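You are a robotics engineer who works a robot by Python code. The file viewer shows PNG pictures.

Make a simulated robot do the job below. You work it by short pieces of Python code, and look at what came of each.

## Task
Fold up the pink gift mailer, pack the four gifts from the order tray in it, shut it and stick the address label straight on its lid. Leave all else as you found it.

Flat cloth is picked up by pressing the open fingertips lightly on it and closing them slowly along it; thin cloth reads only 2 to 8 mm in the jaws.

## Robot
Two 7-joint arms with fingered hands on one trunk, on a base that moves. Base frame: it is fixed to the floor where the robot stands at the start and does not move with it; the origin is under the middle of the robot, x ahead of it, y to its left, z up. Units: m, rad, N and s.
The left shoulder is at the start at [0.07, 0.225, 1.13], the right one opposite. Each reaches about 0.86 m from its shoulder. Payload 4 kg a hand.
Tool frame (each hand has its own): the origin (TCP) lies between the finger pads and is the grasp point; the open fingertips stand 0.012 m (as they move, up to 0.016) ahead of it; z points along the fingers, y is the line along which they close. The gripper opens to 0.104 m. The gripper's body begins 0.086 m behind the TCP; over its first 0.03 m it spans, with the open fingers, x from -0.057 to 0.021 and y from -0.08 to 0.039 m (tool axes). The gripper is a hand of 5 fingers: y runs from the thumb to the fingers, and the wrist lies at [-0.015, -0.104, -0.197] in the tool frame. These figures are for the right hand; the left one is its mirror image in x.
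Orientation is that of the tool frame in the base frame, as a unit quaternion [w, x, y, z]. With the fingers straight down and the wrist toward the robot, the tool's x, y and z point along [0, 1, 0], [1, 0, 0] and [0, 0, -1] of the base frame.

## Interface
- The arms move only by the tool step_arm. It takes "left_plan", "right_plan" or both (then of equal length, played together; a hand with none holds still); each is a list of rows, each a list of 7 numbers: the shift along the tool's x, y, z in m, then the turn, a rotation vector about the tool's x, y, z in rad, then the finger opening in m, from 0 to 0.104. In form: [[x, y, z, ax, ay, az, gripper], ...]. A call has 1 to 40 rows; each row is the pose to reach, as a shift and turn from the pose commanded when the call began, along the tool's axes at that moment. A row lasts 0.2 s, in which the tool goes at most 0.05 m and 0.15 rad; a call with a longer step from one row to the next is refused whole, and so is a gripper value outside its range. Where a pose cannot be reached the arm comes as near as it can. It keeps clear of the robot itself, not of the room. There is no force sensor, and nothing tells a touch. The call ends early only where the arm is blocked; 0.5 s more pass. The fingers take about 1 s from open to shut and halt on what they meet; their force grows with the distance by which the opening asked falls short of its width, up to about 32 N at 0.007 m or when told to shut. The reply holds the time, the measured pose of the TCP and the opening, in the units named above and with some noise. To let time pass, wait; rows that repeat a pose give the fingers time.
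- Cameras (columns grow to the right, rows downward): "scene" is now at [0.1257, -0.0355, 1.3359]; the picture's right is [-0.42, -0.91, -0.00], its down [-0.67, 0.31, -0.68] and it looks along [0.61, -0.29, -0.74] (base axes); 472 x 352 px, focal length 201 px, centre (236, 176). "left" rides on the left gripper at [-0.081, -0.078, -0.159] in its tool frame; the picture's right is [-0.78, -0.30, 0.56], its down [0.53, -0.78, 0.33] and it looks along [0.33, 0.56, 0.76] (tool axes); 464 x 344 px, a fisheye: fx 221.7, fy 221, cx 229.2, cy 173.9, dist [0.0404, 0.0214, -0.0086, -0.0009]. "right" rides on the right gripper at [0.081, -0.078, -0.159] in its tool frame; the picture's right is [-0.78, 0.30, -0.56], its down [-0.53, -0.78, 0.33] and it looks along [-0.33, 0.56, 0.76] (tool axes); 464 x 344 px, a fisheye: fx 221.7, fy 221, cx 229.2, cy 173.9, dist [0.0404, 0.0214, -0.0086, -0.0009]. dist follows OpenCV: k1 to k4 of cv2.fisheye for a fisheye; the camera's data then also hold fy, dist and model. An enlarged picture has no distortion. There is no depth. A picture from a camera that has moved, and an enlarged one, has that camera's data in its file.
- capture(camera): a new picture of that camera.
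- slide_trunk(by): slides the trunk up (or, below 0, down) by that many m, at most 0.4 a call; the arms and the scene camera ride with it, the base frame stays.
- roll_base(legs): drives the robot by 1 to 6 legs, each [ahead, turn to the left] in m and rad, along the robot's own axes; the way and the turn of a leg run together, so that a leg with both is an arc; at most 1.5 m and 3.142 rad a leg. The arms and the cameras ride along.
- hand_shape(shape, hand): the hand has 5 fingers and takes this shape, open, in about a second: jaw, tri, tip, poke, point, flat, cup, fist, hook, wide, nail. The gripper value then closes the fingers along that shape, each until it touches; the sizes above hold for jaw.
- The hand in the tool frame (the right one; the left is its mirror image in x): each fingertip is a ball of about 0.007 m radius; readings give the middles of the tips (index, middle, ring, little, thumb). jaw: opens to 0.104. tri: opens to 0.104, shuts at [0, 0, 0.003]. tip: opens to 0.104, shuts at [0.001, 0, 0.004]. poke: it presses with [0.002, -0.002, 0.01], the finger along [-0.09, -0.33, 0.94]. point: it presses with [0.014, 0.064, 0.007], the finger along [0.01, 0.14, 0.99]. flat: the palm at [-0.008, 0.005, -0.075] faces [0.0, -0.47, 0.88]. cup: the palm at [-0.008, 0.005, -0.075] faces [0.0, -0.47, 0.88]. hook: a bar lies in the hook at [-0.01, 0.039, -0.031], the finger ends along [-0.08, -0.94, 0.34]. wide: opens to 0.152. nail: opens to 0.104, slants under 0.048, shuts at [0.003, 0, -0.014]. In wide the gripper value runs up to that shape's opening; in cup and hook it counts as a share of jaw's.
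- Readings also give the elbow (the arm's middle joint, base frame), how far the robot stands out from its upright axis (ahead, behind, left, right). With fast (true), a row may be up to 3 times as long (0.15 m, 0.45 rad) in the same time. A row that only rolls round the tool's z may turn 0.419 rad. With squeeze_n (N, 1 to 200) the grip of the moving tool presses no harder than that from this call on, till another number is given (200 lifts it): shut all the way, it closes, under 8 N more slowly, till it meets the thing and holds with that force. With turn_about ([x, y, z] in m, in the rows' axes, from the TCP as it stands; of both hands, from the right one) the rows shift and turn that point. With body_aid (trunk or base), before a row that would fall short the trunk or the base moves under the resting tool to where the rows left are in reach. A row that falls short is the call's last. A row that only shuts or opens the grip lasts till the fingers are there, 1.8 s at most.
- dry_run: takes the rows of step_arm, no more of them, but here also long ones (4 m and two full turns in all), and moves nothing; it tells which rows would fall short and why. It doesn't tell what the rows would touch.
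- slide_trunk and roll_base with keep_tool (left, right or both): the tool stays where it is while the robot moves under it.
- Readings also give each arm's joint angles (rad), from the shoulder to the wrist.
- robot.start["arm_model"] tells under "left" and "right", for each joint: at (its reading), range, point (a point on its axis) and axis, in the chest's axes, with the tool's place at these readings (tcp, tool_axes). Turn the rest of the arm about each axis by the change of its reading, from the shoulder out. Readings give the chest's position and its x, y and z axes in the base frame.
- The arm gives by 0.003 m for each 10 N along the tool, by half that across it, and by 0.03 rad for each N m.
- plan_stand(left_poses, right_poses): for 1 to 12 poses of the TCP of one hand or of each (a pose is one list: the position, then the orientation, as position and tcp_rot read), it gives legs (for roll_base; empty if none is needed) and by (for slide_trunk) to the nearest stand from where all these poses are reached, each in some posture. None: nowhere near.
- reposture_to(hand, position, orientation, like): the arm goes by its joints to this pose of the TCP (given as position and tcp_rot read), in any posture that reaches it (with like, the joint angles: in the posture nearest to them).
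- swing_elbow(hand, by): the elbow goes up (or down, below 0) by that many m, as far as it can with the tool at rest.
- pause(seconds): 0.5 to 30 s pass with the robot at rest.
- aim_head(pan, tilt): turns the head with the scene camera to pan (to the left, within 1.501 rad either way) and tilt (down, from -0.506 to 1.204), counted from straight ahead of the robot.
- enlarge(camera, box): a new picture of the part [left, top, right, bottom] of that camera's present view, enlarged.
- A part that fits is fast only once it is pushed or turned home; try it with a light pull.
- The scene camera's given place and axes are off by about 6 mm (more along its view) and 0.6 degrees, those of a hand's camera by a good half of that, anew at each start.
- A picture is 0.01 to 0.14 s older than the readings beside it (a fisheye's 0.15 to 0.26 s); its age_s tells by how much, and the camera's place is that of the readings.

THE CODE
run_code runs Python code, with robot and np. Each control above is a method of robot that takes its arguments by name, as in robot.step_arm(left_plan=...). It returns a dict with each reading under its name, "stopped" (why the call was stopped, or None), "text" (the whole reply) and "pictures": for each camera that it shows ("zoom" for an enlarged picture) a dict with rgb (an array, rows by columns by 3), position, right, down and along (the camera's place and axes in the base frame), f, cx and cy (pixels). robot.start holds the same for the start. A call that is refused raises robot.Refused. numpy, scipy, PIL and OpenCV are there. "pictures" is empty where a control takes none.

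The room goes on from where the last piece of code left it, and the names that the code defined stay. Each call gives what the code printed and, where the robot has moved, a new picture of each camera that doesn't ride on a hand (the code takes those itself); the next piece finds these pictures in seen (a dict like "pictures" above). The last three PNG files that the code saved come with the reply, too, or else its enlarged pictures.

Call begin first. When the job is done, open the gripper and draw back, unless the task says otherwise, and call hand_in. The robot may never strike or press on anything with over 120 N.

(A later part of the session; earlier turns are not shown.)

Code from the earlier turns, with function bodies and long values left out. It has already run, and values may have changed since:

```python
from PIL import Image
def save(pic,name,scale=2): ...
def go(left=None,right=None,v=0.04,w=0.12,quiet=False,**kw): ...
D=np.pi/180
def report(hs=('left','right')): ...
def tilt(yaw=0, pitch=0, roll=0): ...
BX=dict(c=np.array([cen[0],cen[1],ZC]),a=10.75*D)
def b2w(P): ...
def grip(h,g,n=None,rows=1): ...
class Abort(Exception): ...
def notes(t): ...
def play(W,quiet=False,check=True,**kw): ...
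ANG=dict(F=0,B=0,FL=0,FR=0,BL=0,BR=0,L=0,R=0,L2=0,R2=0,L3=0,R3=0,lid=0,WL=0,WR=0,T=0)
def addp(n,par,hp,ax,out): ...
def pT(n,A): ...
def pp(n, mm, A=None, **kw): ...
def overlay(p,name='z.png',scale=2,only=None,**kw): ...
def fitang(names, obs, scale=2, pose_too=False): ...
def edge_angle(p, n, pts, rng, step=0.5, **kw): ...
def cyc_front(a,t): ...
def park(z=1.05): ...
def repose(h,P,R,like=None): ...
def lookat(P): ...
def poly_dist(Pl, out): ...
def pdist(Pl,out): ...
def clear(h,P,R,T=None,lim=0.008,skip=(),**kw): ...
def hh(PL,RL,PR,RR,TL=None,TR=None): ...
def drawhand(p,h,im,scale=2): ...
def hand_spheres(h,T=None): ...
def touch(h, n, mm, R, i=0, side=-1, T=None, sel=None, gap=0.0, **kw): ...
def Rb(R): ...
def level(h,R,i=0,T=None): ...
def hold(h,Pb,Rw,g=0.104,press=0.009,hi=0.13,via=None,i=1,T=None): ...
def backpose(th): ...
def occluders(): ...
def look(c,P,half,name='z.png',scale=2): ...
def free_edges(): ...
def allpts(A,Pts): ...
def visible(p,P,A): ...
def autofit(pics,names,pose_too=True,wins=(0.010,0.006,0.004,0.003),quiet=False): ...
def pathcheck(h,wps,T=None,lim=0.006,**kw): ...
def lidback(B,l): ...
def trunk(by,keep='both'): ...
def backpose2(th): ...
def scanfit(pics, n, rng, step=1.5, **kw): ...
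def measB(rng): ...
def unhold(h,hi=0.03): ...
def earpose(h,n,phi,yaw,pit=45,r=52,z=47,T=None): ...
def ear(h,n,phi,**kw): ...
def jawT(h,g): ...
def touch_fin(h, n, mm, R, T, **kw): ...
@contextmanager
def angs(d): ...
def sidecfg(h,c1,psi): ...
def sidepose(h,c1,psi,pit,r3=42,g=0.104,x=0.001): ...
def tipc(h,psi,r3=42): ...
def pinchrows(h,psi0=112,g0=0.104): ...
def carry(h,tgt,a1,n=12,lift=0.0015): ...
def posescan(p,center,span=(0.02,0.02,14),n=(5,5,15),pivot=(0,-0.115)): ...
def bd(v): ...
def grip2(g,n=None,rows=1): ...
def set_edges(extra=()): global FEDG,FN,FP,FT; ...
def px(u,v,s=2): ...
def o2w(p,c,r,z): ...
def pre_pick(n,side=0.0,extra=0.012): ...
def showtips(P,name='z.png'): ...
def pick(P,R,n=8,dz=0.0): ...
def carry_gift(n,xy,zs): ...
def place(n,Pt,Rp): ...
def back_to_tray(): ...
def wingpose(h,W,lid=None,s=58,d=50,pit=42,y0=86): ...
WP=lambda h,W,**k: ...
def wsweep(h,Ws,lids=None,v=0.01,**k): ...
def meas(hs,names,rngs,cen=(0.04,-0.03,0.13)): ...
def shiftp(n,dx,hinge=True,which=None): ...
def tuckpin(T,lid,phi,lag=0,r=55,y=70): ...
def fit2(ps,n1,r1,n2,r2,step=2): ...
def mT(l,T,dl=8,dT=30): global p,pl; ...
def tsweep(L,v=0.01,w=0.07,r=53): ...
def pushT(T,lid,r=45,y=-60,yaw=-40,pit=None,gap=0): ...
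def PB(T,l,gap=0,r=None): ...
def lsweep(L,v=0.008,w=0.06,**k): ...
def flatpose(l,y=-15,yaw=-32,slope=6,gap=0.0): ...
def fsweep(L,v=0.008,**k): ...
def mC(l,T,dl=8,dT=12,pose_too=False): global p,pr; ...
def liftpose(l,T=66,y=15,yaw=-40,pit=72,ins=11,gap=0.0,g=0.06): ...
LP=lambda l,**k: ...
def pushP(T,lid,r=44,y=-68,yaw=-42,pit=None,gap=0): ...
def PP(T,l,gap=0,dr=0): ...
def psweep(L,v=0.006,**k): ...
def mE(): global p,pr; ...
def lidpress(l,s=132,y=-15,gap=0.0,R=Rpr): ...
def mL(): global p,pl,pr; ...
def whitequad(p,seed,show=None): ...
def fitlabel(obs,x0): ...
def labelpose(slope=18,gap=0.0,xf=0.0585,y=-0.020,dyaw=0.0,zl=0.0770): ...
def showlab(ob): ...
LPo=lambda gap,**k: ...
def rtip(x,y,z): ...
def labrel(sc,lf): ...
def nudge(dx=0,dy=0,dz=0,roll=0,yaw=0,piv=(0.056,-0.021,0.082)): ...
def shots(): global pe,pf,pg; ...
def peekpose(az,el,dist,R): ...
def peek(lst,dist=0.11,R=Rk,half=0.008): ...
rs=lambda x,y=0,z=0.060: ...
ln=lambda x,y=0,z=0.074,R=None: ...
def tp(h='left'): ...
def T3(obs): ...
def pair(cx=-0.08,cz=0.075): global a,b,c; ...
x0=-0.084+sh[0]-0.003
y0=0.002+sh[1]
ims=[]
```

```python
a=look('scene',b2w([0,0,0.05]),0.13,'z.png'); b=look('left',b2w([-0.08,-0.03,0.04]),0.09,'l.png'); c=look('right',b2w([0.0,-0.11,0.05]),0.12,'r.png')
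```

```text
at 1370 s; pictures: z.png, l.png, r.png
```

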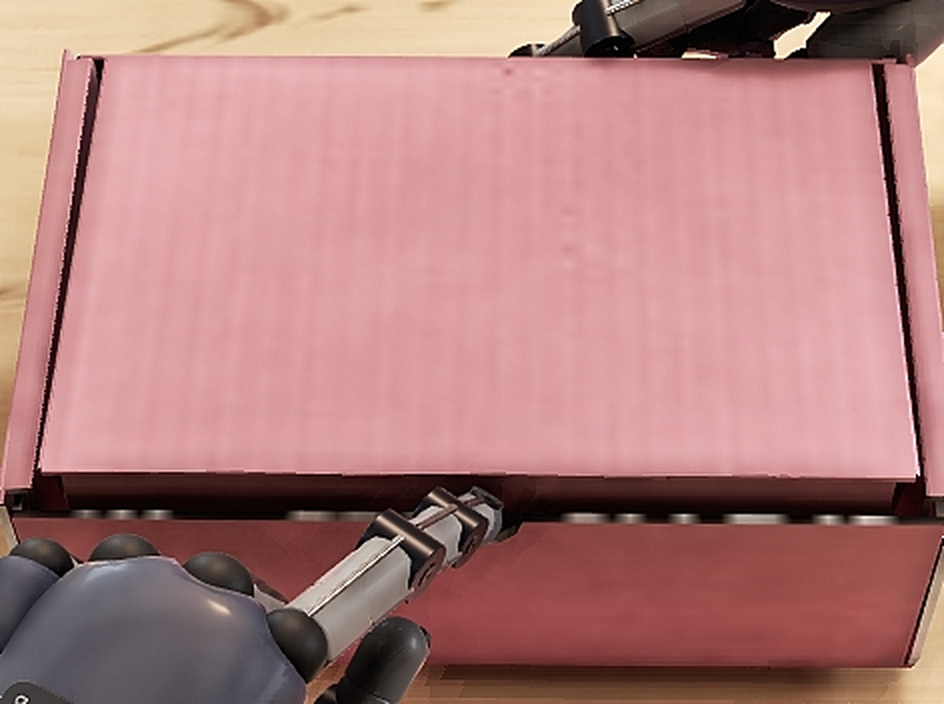

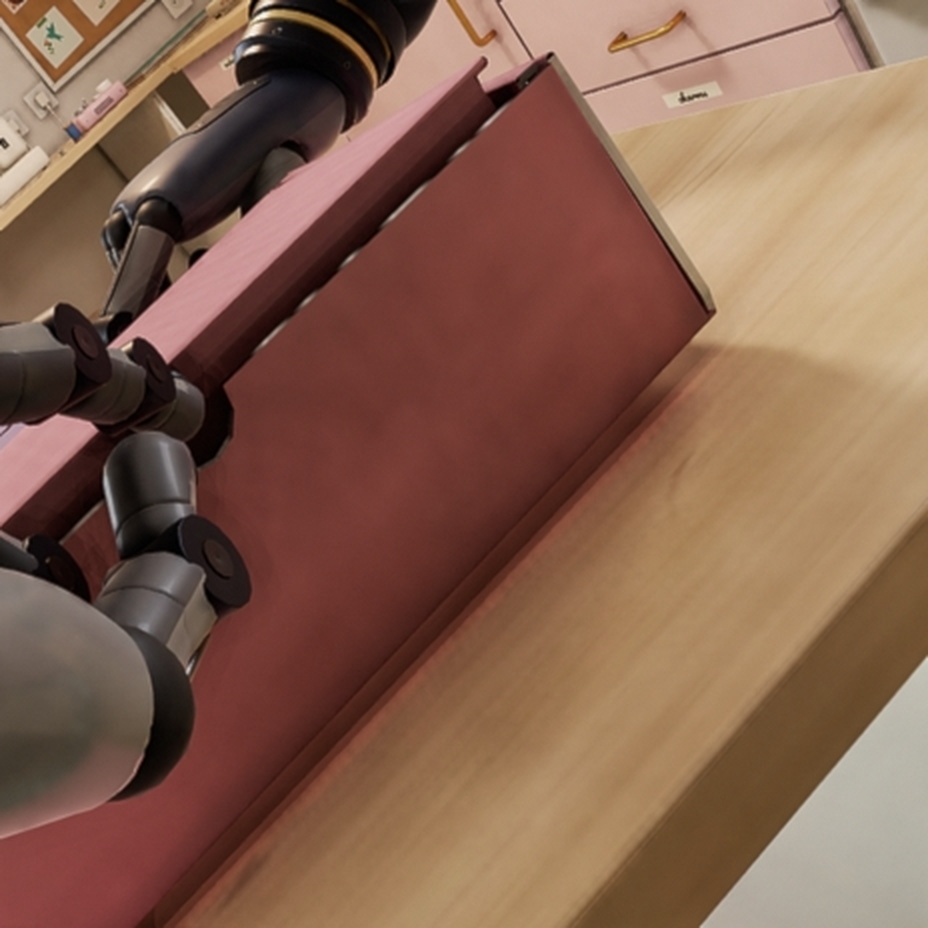

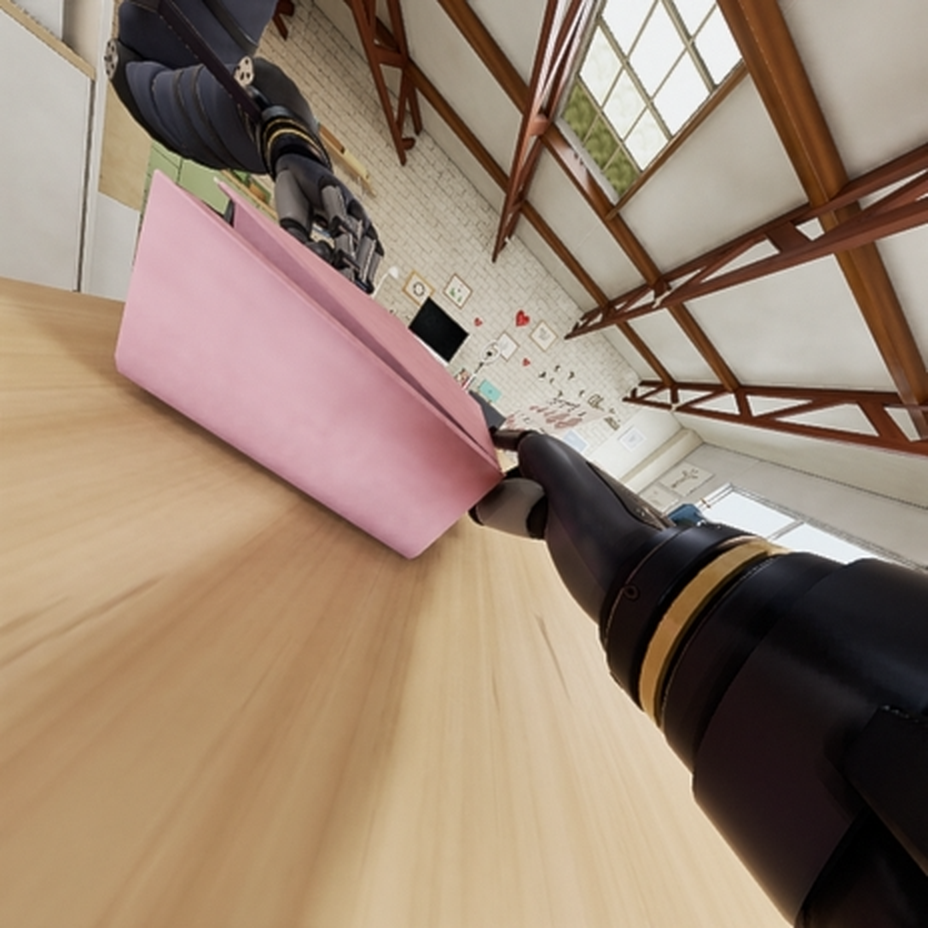

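```python
go(left=[(ln(-0.083,y0+0.0005,0.088),)],v=0.003,quiet=True); tp(); tp('right')
b1=look('left',b2w([-0.08,-0.03,0.05]),0.09,'l.png')
go(left=[(ln(-0.100,y0+0.0005,0.090),)],v=0.006,quiet=True); tp(); tp('right')
a=look('scene',b2w([0,0,0.05]),0.13,'z.png'); b=look('left',b2w([-0.08,-0.03,0.05]),0.09,'r.png')
```

```text
left cmd [-83.   3.  88.] meas [-80.8   3.5  88. ] tip [-0.013   0.0638  0.    ]
right cmd [85.5 -0.  45. ] meas [86.2 -1.3 46.7] tip [ 0.0157  0.0628 -0.0004]
left cmd [-100.    3.   90.] meas [-97.1   1.7  90.2] tip [-0.0138  0.0631  0.0004]
right cmd [85.5 -0.  45. ] meas [85.7 -0.6 46. ] tip [0.0139 0.0627 0.0001]
at 1372 s; pictures: scene, l.png, z.png, r.png
```

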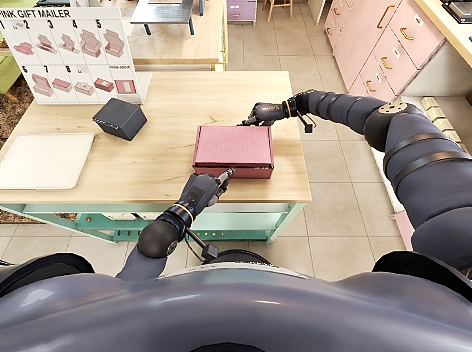

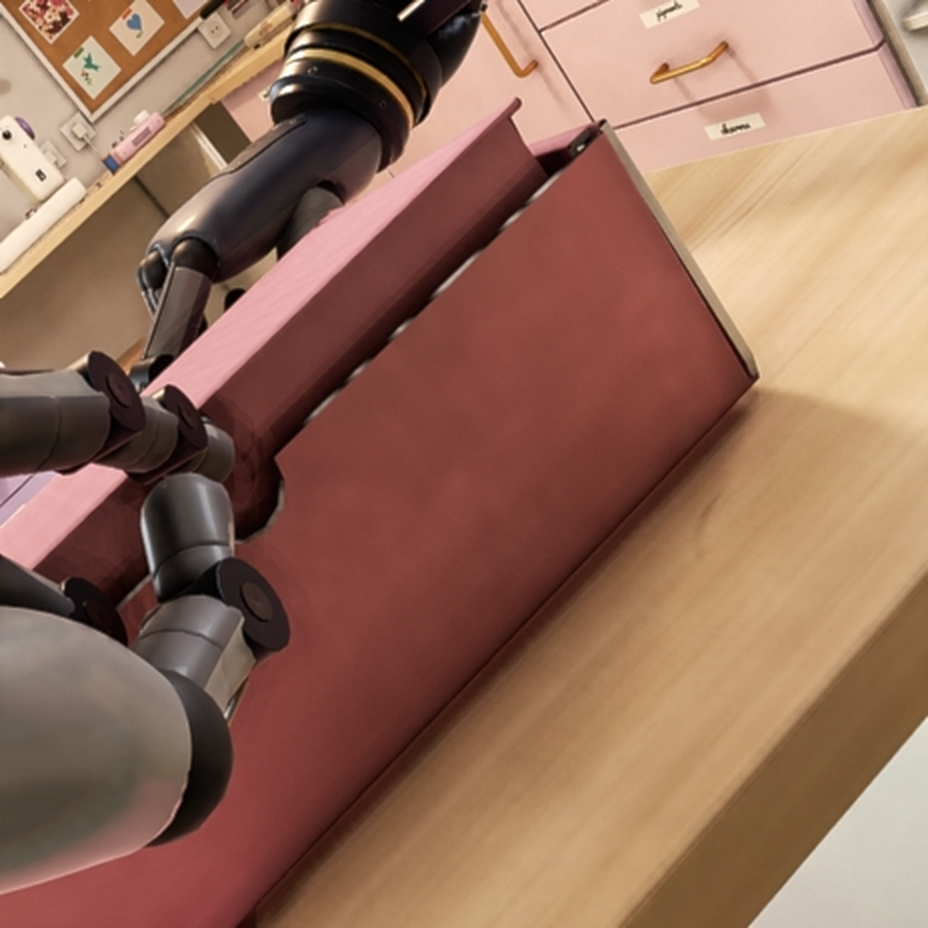

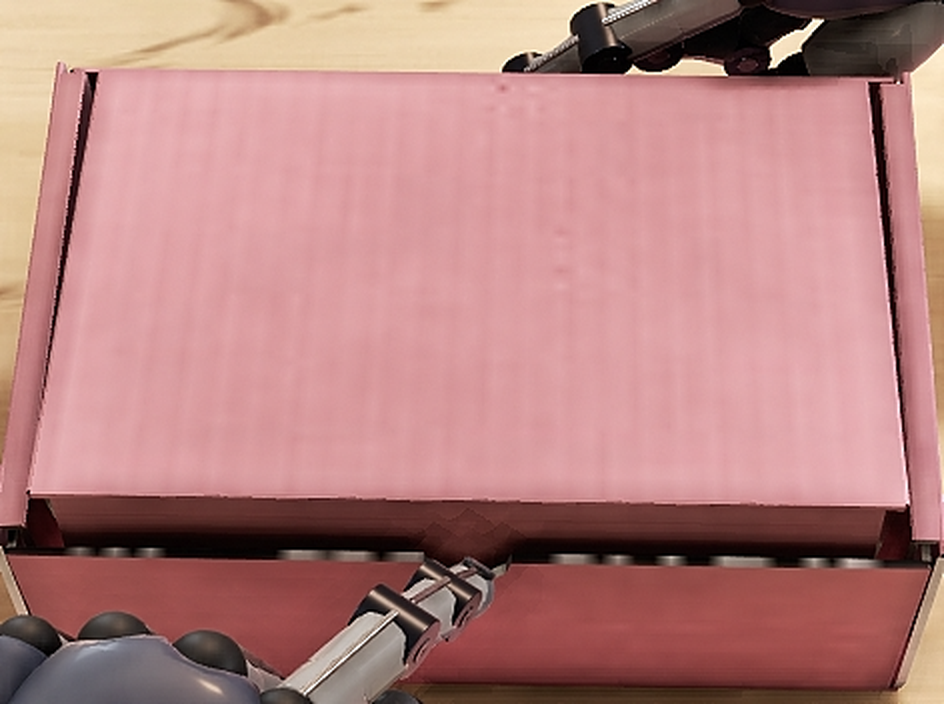

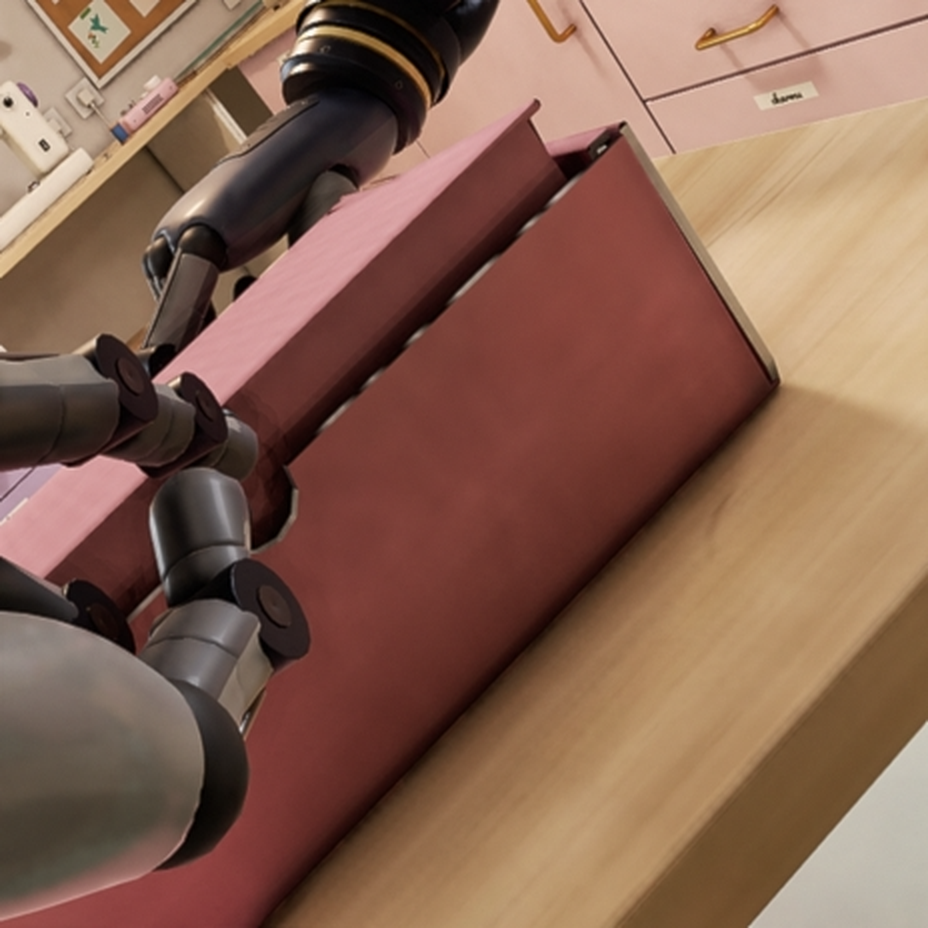

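```python
go(right=[(rs(0.091,0,0.047),),(rs(0.091,0,0.066),)],v=0.01,quiet=True); tp('right')
```

```text
right cmd [91. -0. 66.] meas [92.8 -1.6 66.8] tip [0.0139 0.0627 0.0001]
at 1373 s; pictures: scene
```

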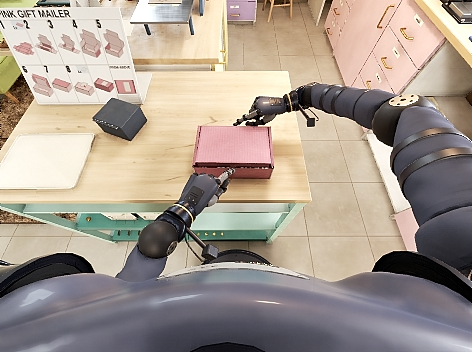

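```python
ANG.update(lid=84,T=92)
def views():
    global a,b,c
    a=look('scene',b2w([0,0,0.07]),0.14,None); b=look('left',b2w([-0.06,-0.02,0.07]),0.11,None); c=look('right',b2w([-0.04,-0.09,0.07]),0.07,None)
def ovl(**k):
    overlay(a,'z.png',only=['F','lid','T','L2','R2'],**k); overlay(b,'l.png',only=['F','lid','T','R2'],**k); overlay(c,'r.png',only=['R','lid','WR','T'],**k)
views(); autofit([a,b,c],['lid','F']); ovl()
```

```text
{'lid': 104.4, 'F': 84.7} [ 0.612  -0.0587] -1.82 n 240 med 0.62
at 1373 s; pictures: z.png, l.png, r.png
```

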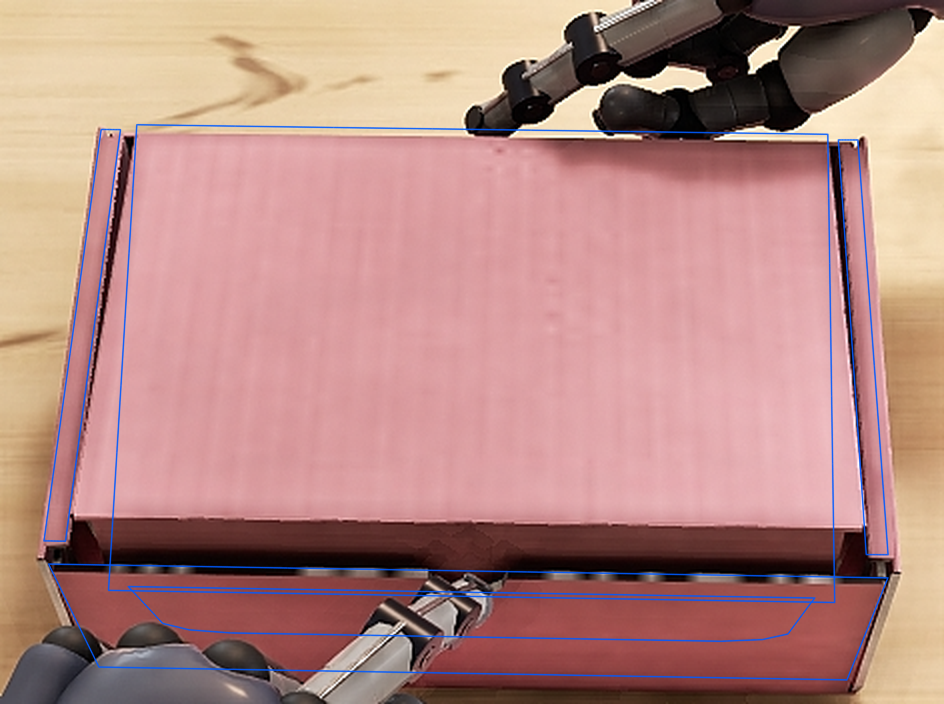

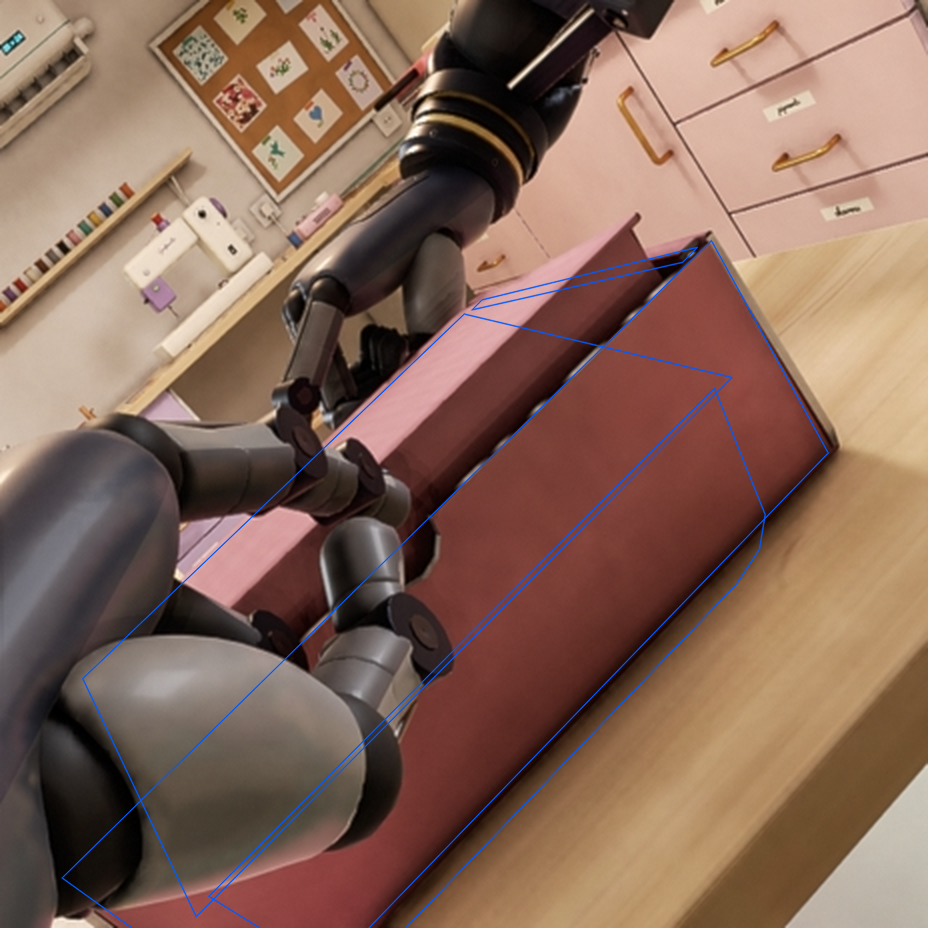

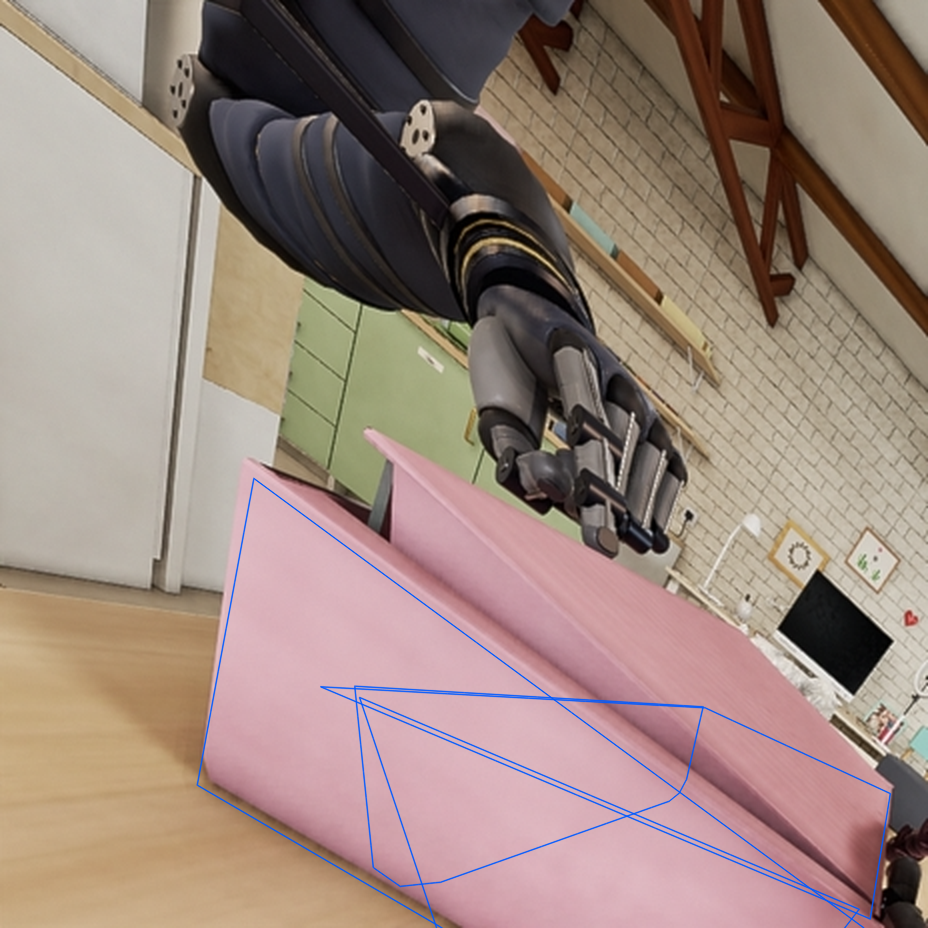

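```python
BX['c']=np.array([0.6061,-0.0597,0.8225]); BX['a']=-0.02353; ANG.update(lid=84,T=92,F=86)
go(right=[(rs(0.087,0,0.066),)],v=0.006,quiet=True)
def arc(ph,r=0.1585,pit=None,y=0.003):
    R=Rb(tilt(-28,32+(ph-4)*0.9 if pit is None else pit)); return ln(0.079-r*np.cos(ph*D),y,0.0755+r*np.sin(ph*D),R),R,0.0
go(left=[arc(4,0.172),arc(4)],v=0.005,quiet=True); tp(); tp('right')
go(left=[arc(p_) for p_ in(6,8,10,12)],v=0.005,w=0.05,quiet=True); tp(); tp('right'); report(['left'])
views(); save(a,'z.png',2); save(b,'l.png',2); save(c,'r.png',2)
```

```text
left cmd [-79.1   3.   86.6] meas [-79.3   1.8  86.3] tip [-0.0144  0.0622 -0.0001]
right cmd [87. -0. 66.] meas [88.4 -1.2 68.2] tip [0.014  0.0625 0.0001]
left cmd [-76.    3.  108.5] meas [-74.8   4.3 109.5] tip [-0.0123  0.0631 -0.001 ]
right cmd [87. -0. 66.] meas [88.3 -1.3 68.9] tip [ 0.0141  0.0629 -0.0008]
left pos [ 0.4953 -0.0189  0.8917] err [0.0007 0.     0.0008] rot err 0.009 gap 0.0959 elbow [0.05 0.24 0.93] q [-0.5   0.26 -0.42  2.37  0.05 -0.49 -0.05]
at 1376 s; pictures: scene, z.png, l.png, r.png
```

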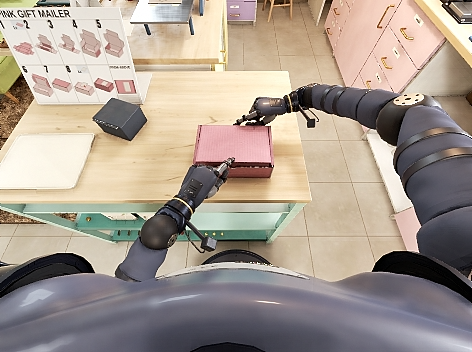

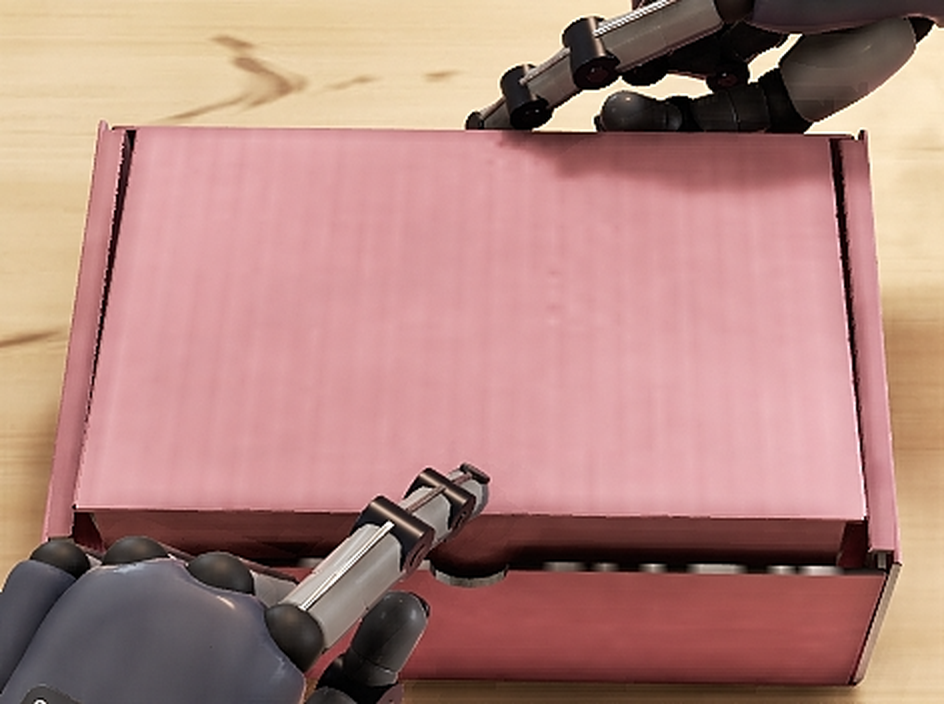

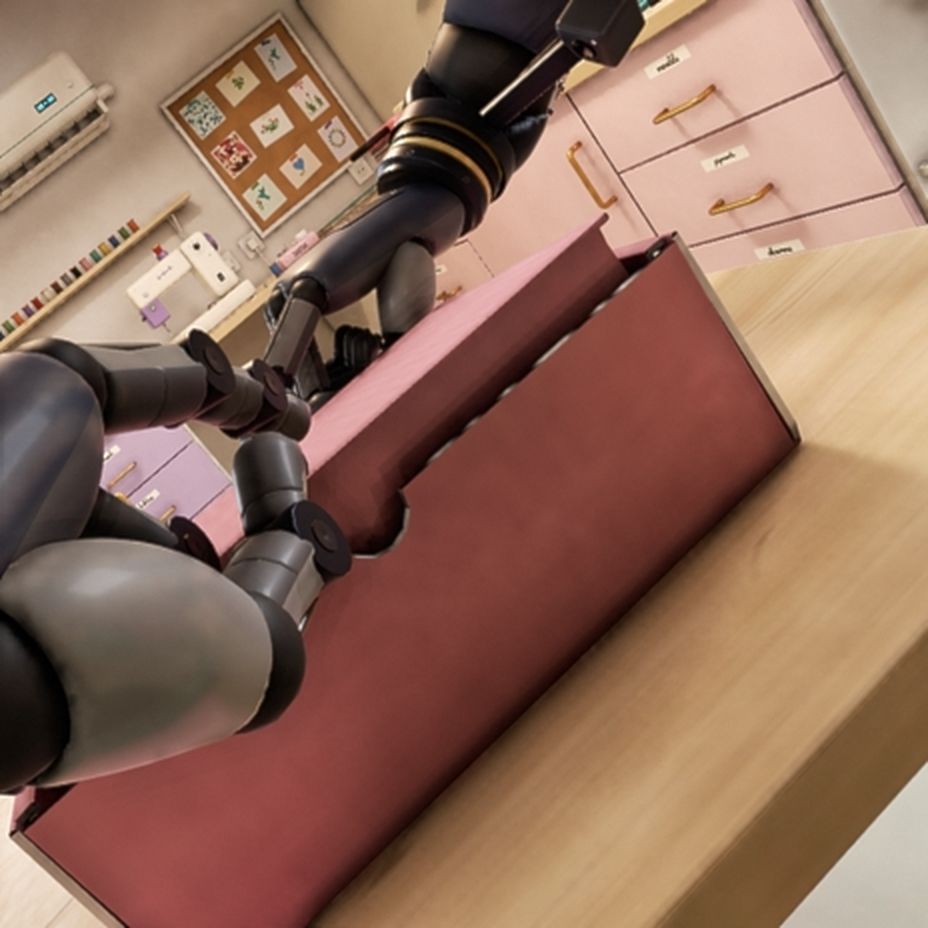

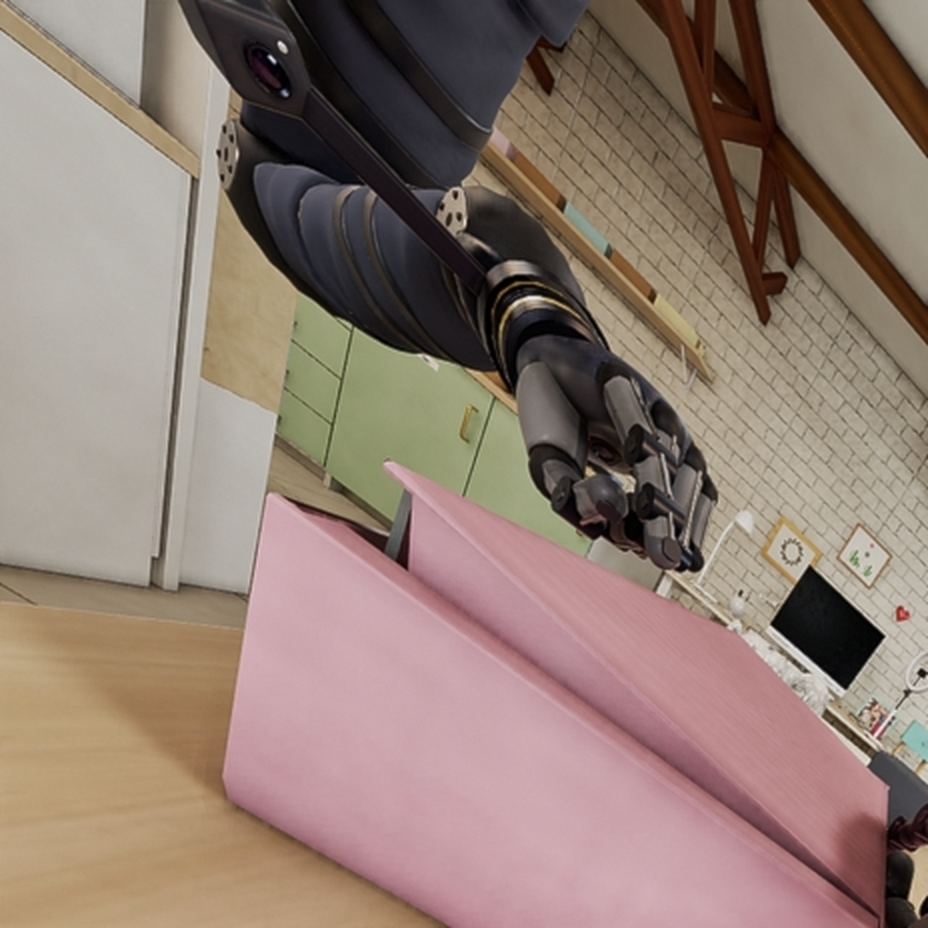

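```python
go(left=[arc(12,0.172),arc(4,0.174)],right=[(rs(0.0845,0,0.066),)],v=0.012,quiet=True); tp('right')
go(left=[arc(3.8,0.155)],v=0.005,quiet=True); tp(); tp('right')
go(left=[arc(p_,0.155,pit=32+(p_-4)*0.5) for p_ in(6,8,10)],v=0.005,w=0.05,quiet=True); tp(); tp('right'); report(['left'])
views(); save(a,'z.png',2); save(b,'l.png',2); save(c,'r.png',2)
```

```text
right cmd [84.5 -0.  66. ] meas [86.6 -1.5 68.8] tip [ 0.0141  0.0629 -0.0008]
left cmd [-75.7   3.   85.8] meas [-77.6   2.   84.2] tip [-0.015   0.0592  0.0019]
right cmd [84.5 -0.  66. ] meas [87.3 -1.  67.3] tip [ 0.0129  0.0619 -0.0001]
left cmd [-73.6   3.  102.4] meas [-75.4   1.9 103.1] tip [-0.0139  0.0628  0.0003]
right cmd [84.5 -0.  66. ] meas [87.7 -2.  67.3] tip [0.014  0.0619 0.0003]
left pos [ 0.4927 -0.0184  0.89  ] err [-0.0018 -0.0008  0.0015] rot err 0.006 gap 0.0001 elbow [0.06 0.23 0.92] q [-0.48  0.24 -0.43  2.4   0.05 -0.61 -0.05]
at 1380 s; pictures: scene, z.png, l.png, r.png
```

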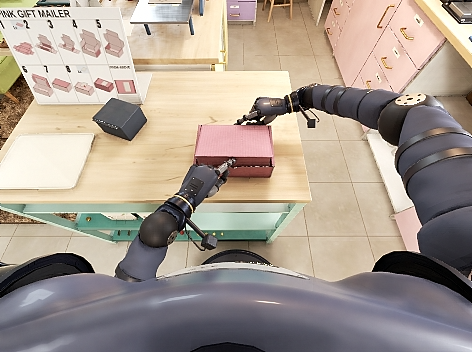

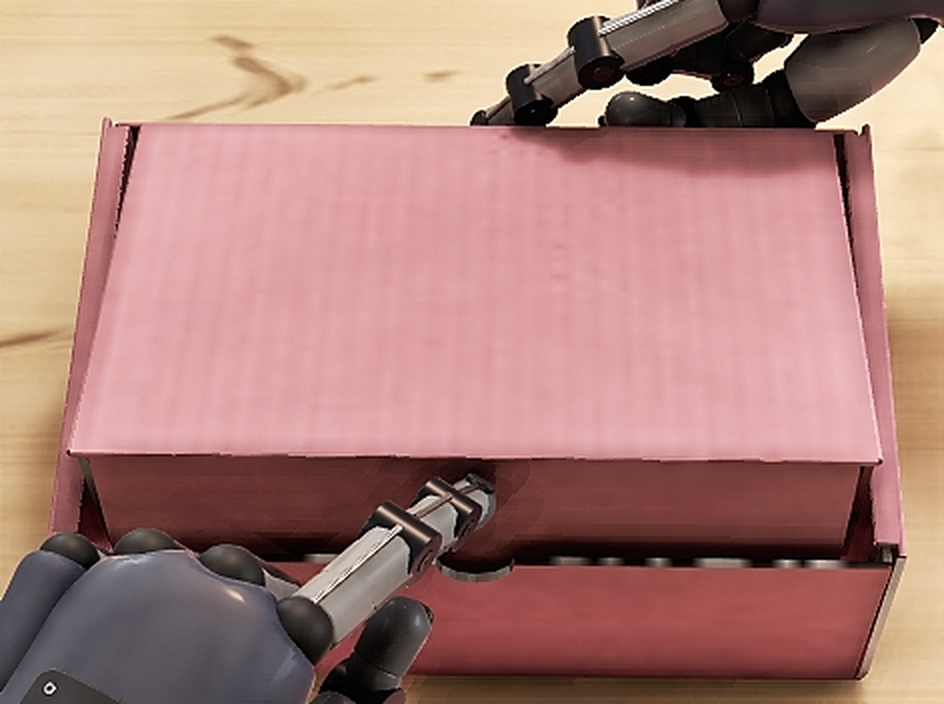

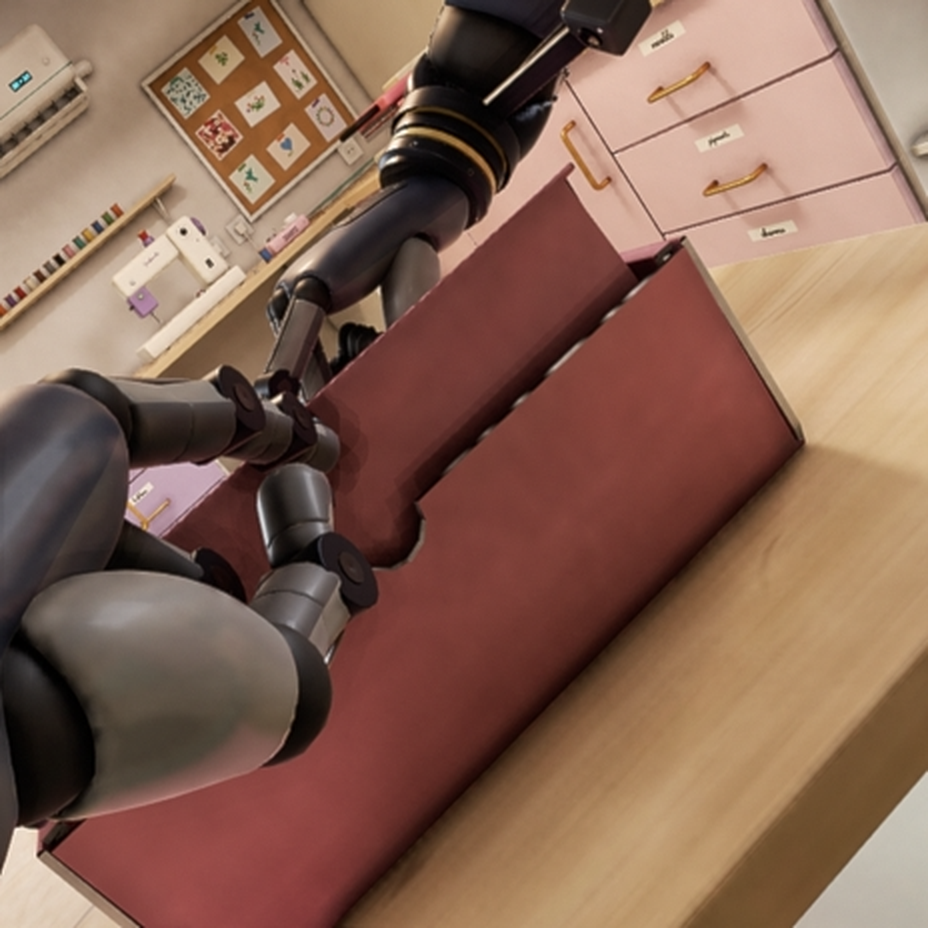

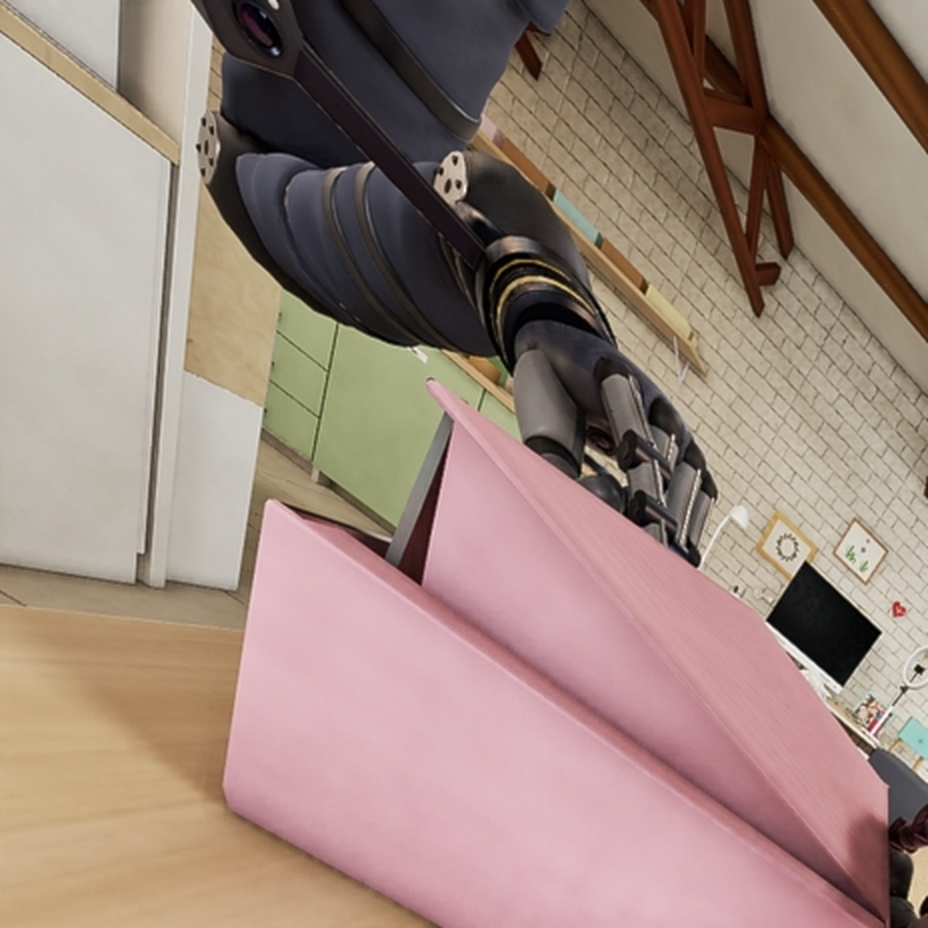

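```python
go(left=[arc(p_,0.1545,pit=35+(p_-10)*0.7) for p_ in(13,16,19,22,25,28)],v=0.006,w=0.05,quiet=True); tp(); tp('right'); report(['left'])
views(); save(a,'z.png',2); save(b,'l.png',2); save(c,'r.png',2)
```

```text
left cmd [-57.4   3.  148. ] meas [-58.5   1.6 151.4] tip [-0.0143  0.0624 -0.0012]
right cmd [84.5 -0.  66. ] meas [88.4 -2.4 66.7] tip [0.014  0.0619 0.0003]
left pos [ 0.5193 -0.0238  0.9269] err [ 0.0005 -0.0014  0.0031] rot err 0.008 gap 0.0959 elbow [0.07 0.24 0.92] q [-0.45  0.26 -0.42  2.35  0.09 -0.35 -0.04]
at 1383 s; pictures: scene, z.png, l.png, r.png
```

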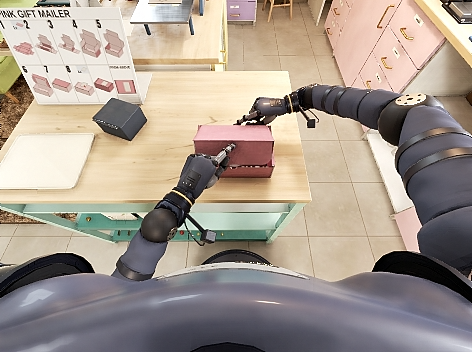

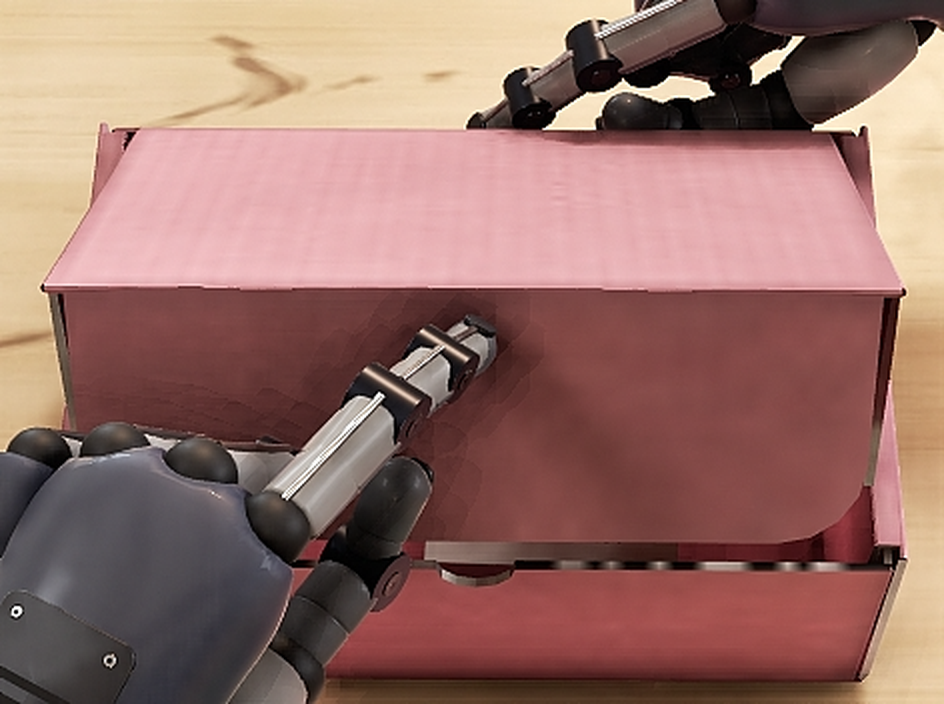

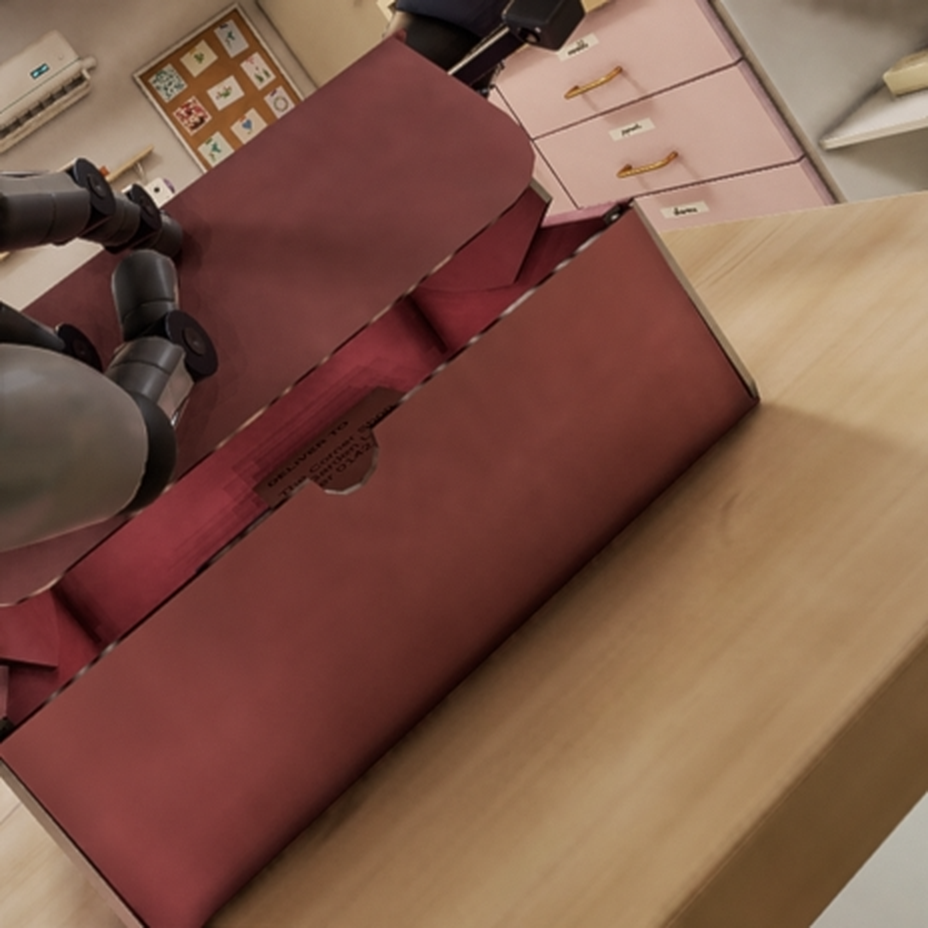

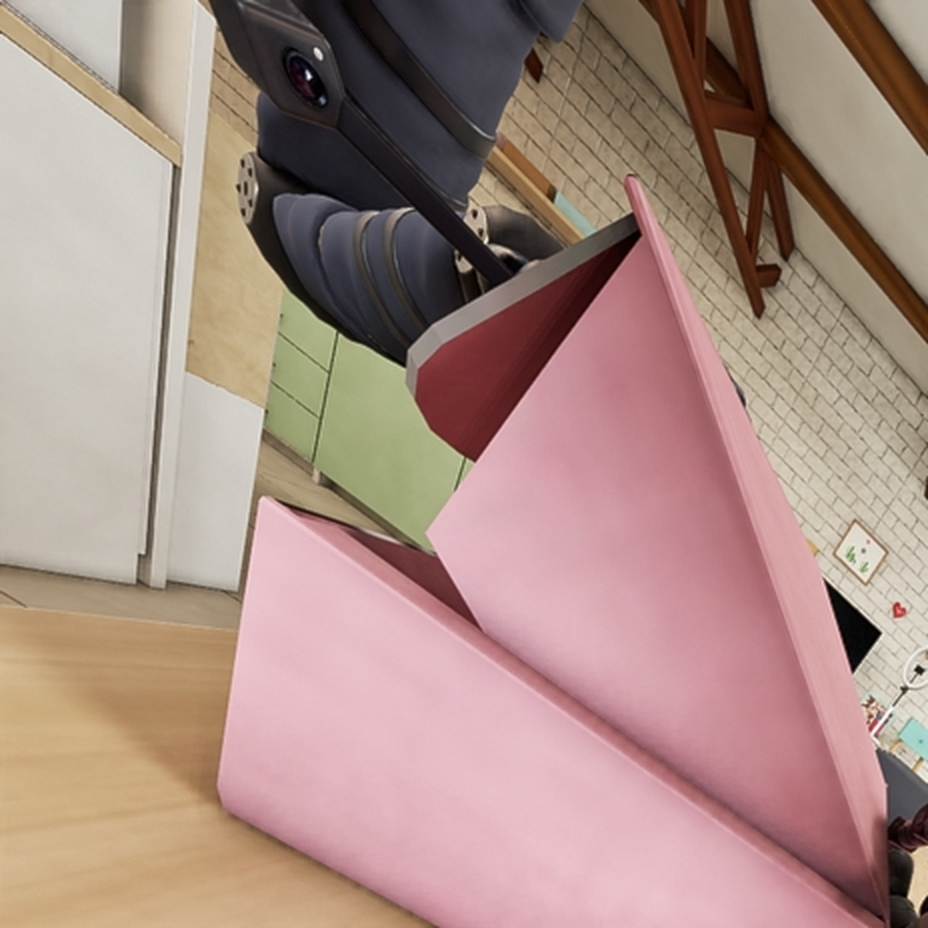

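```python
go(left=[arc(p_,0.154,pit=47.6+(p_-28)*0.15) for p_ in(32,36,40,44,48)],v=0.007,w=0.05,quiet=True); tp(); tp('right'); report(['left'])
views(); save(a,'z.png',2); save(b,'l.png',2); c=look('right',b2w([-0.01,-0.09,0.13]),0.09,'r.png')
```

```text
left cmd [-24.    3.  189.9] meas [-23.4   2.5 192.9] tip [-0.0126  0.0625 -0.0003]
right cmd [84.5 -0.  66. ] meas [86.2 -1.1 67.5] tip [0.0138 0.0631 0.0002]
left pos [ 0.5549 -0.0262  0.9669] err [ 0.0005 -0.0017  0.0033] rot err 0.005 gap 0.0 elbow [0.12 0.23 0.91] q [-0.3   0.24 -0.41  2.36  0.12 -0.45 -0.02]
at 1385 s; pictures: scene, z.png, l.png, r.png
```

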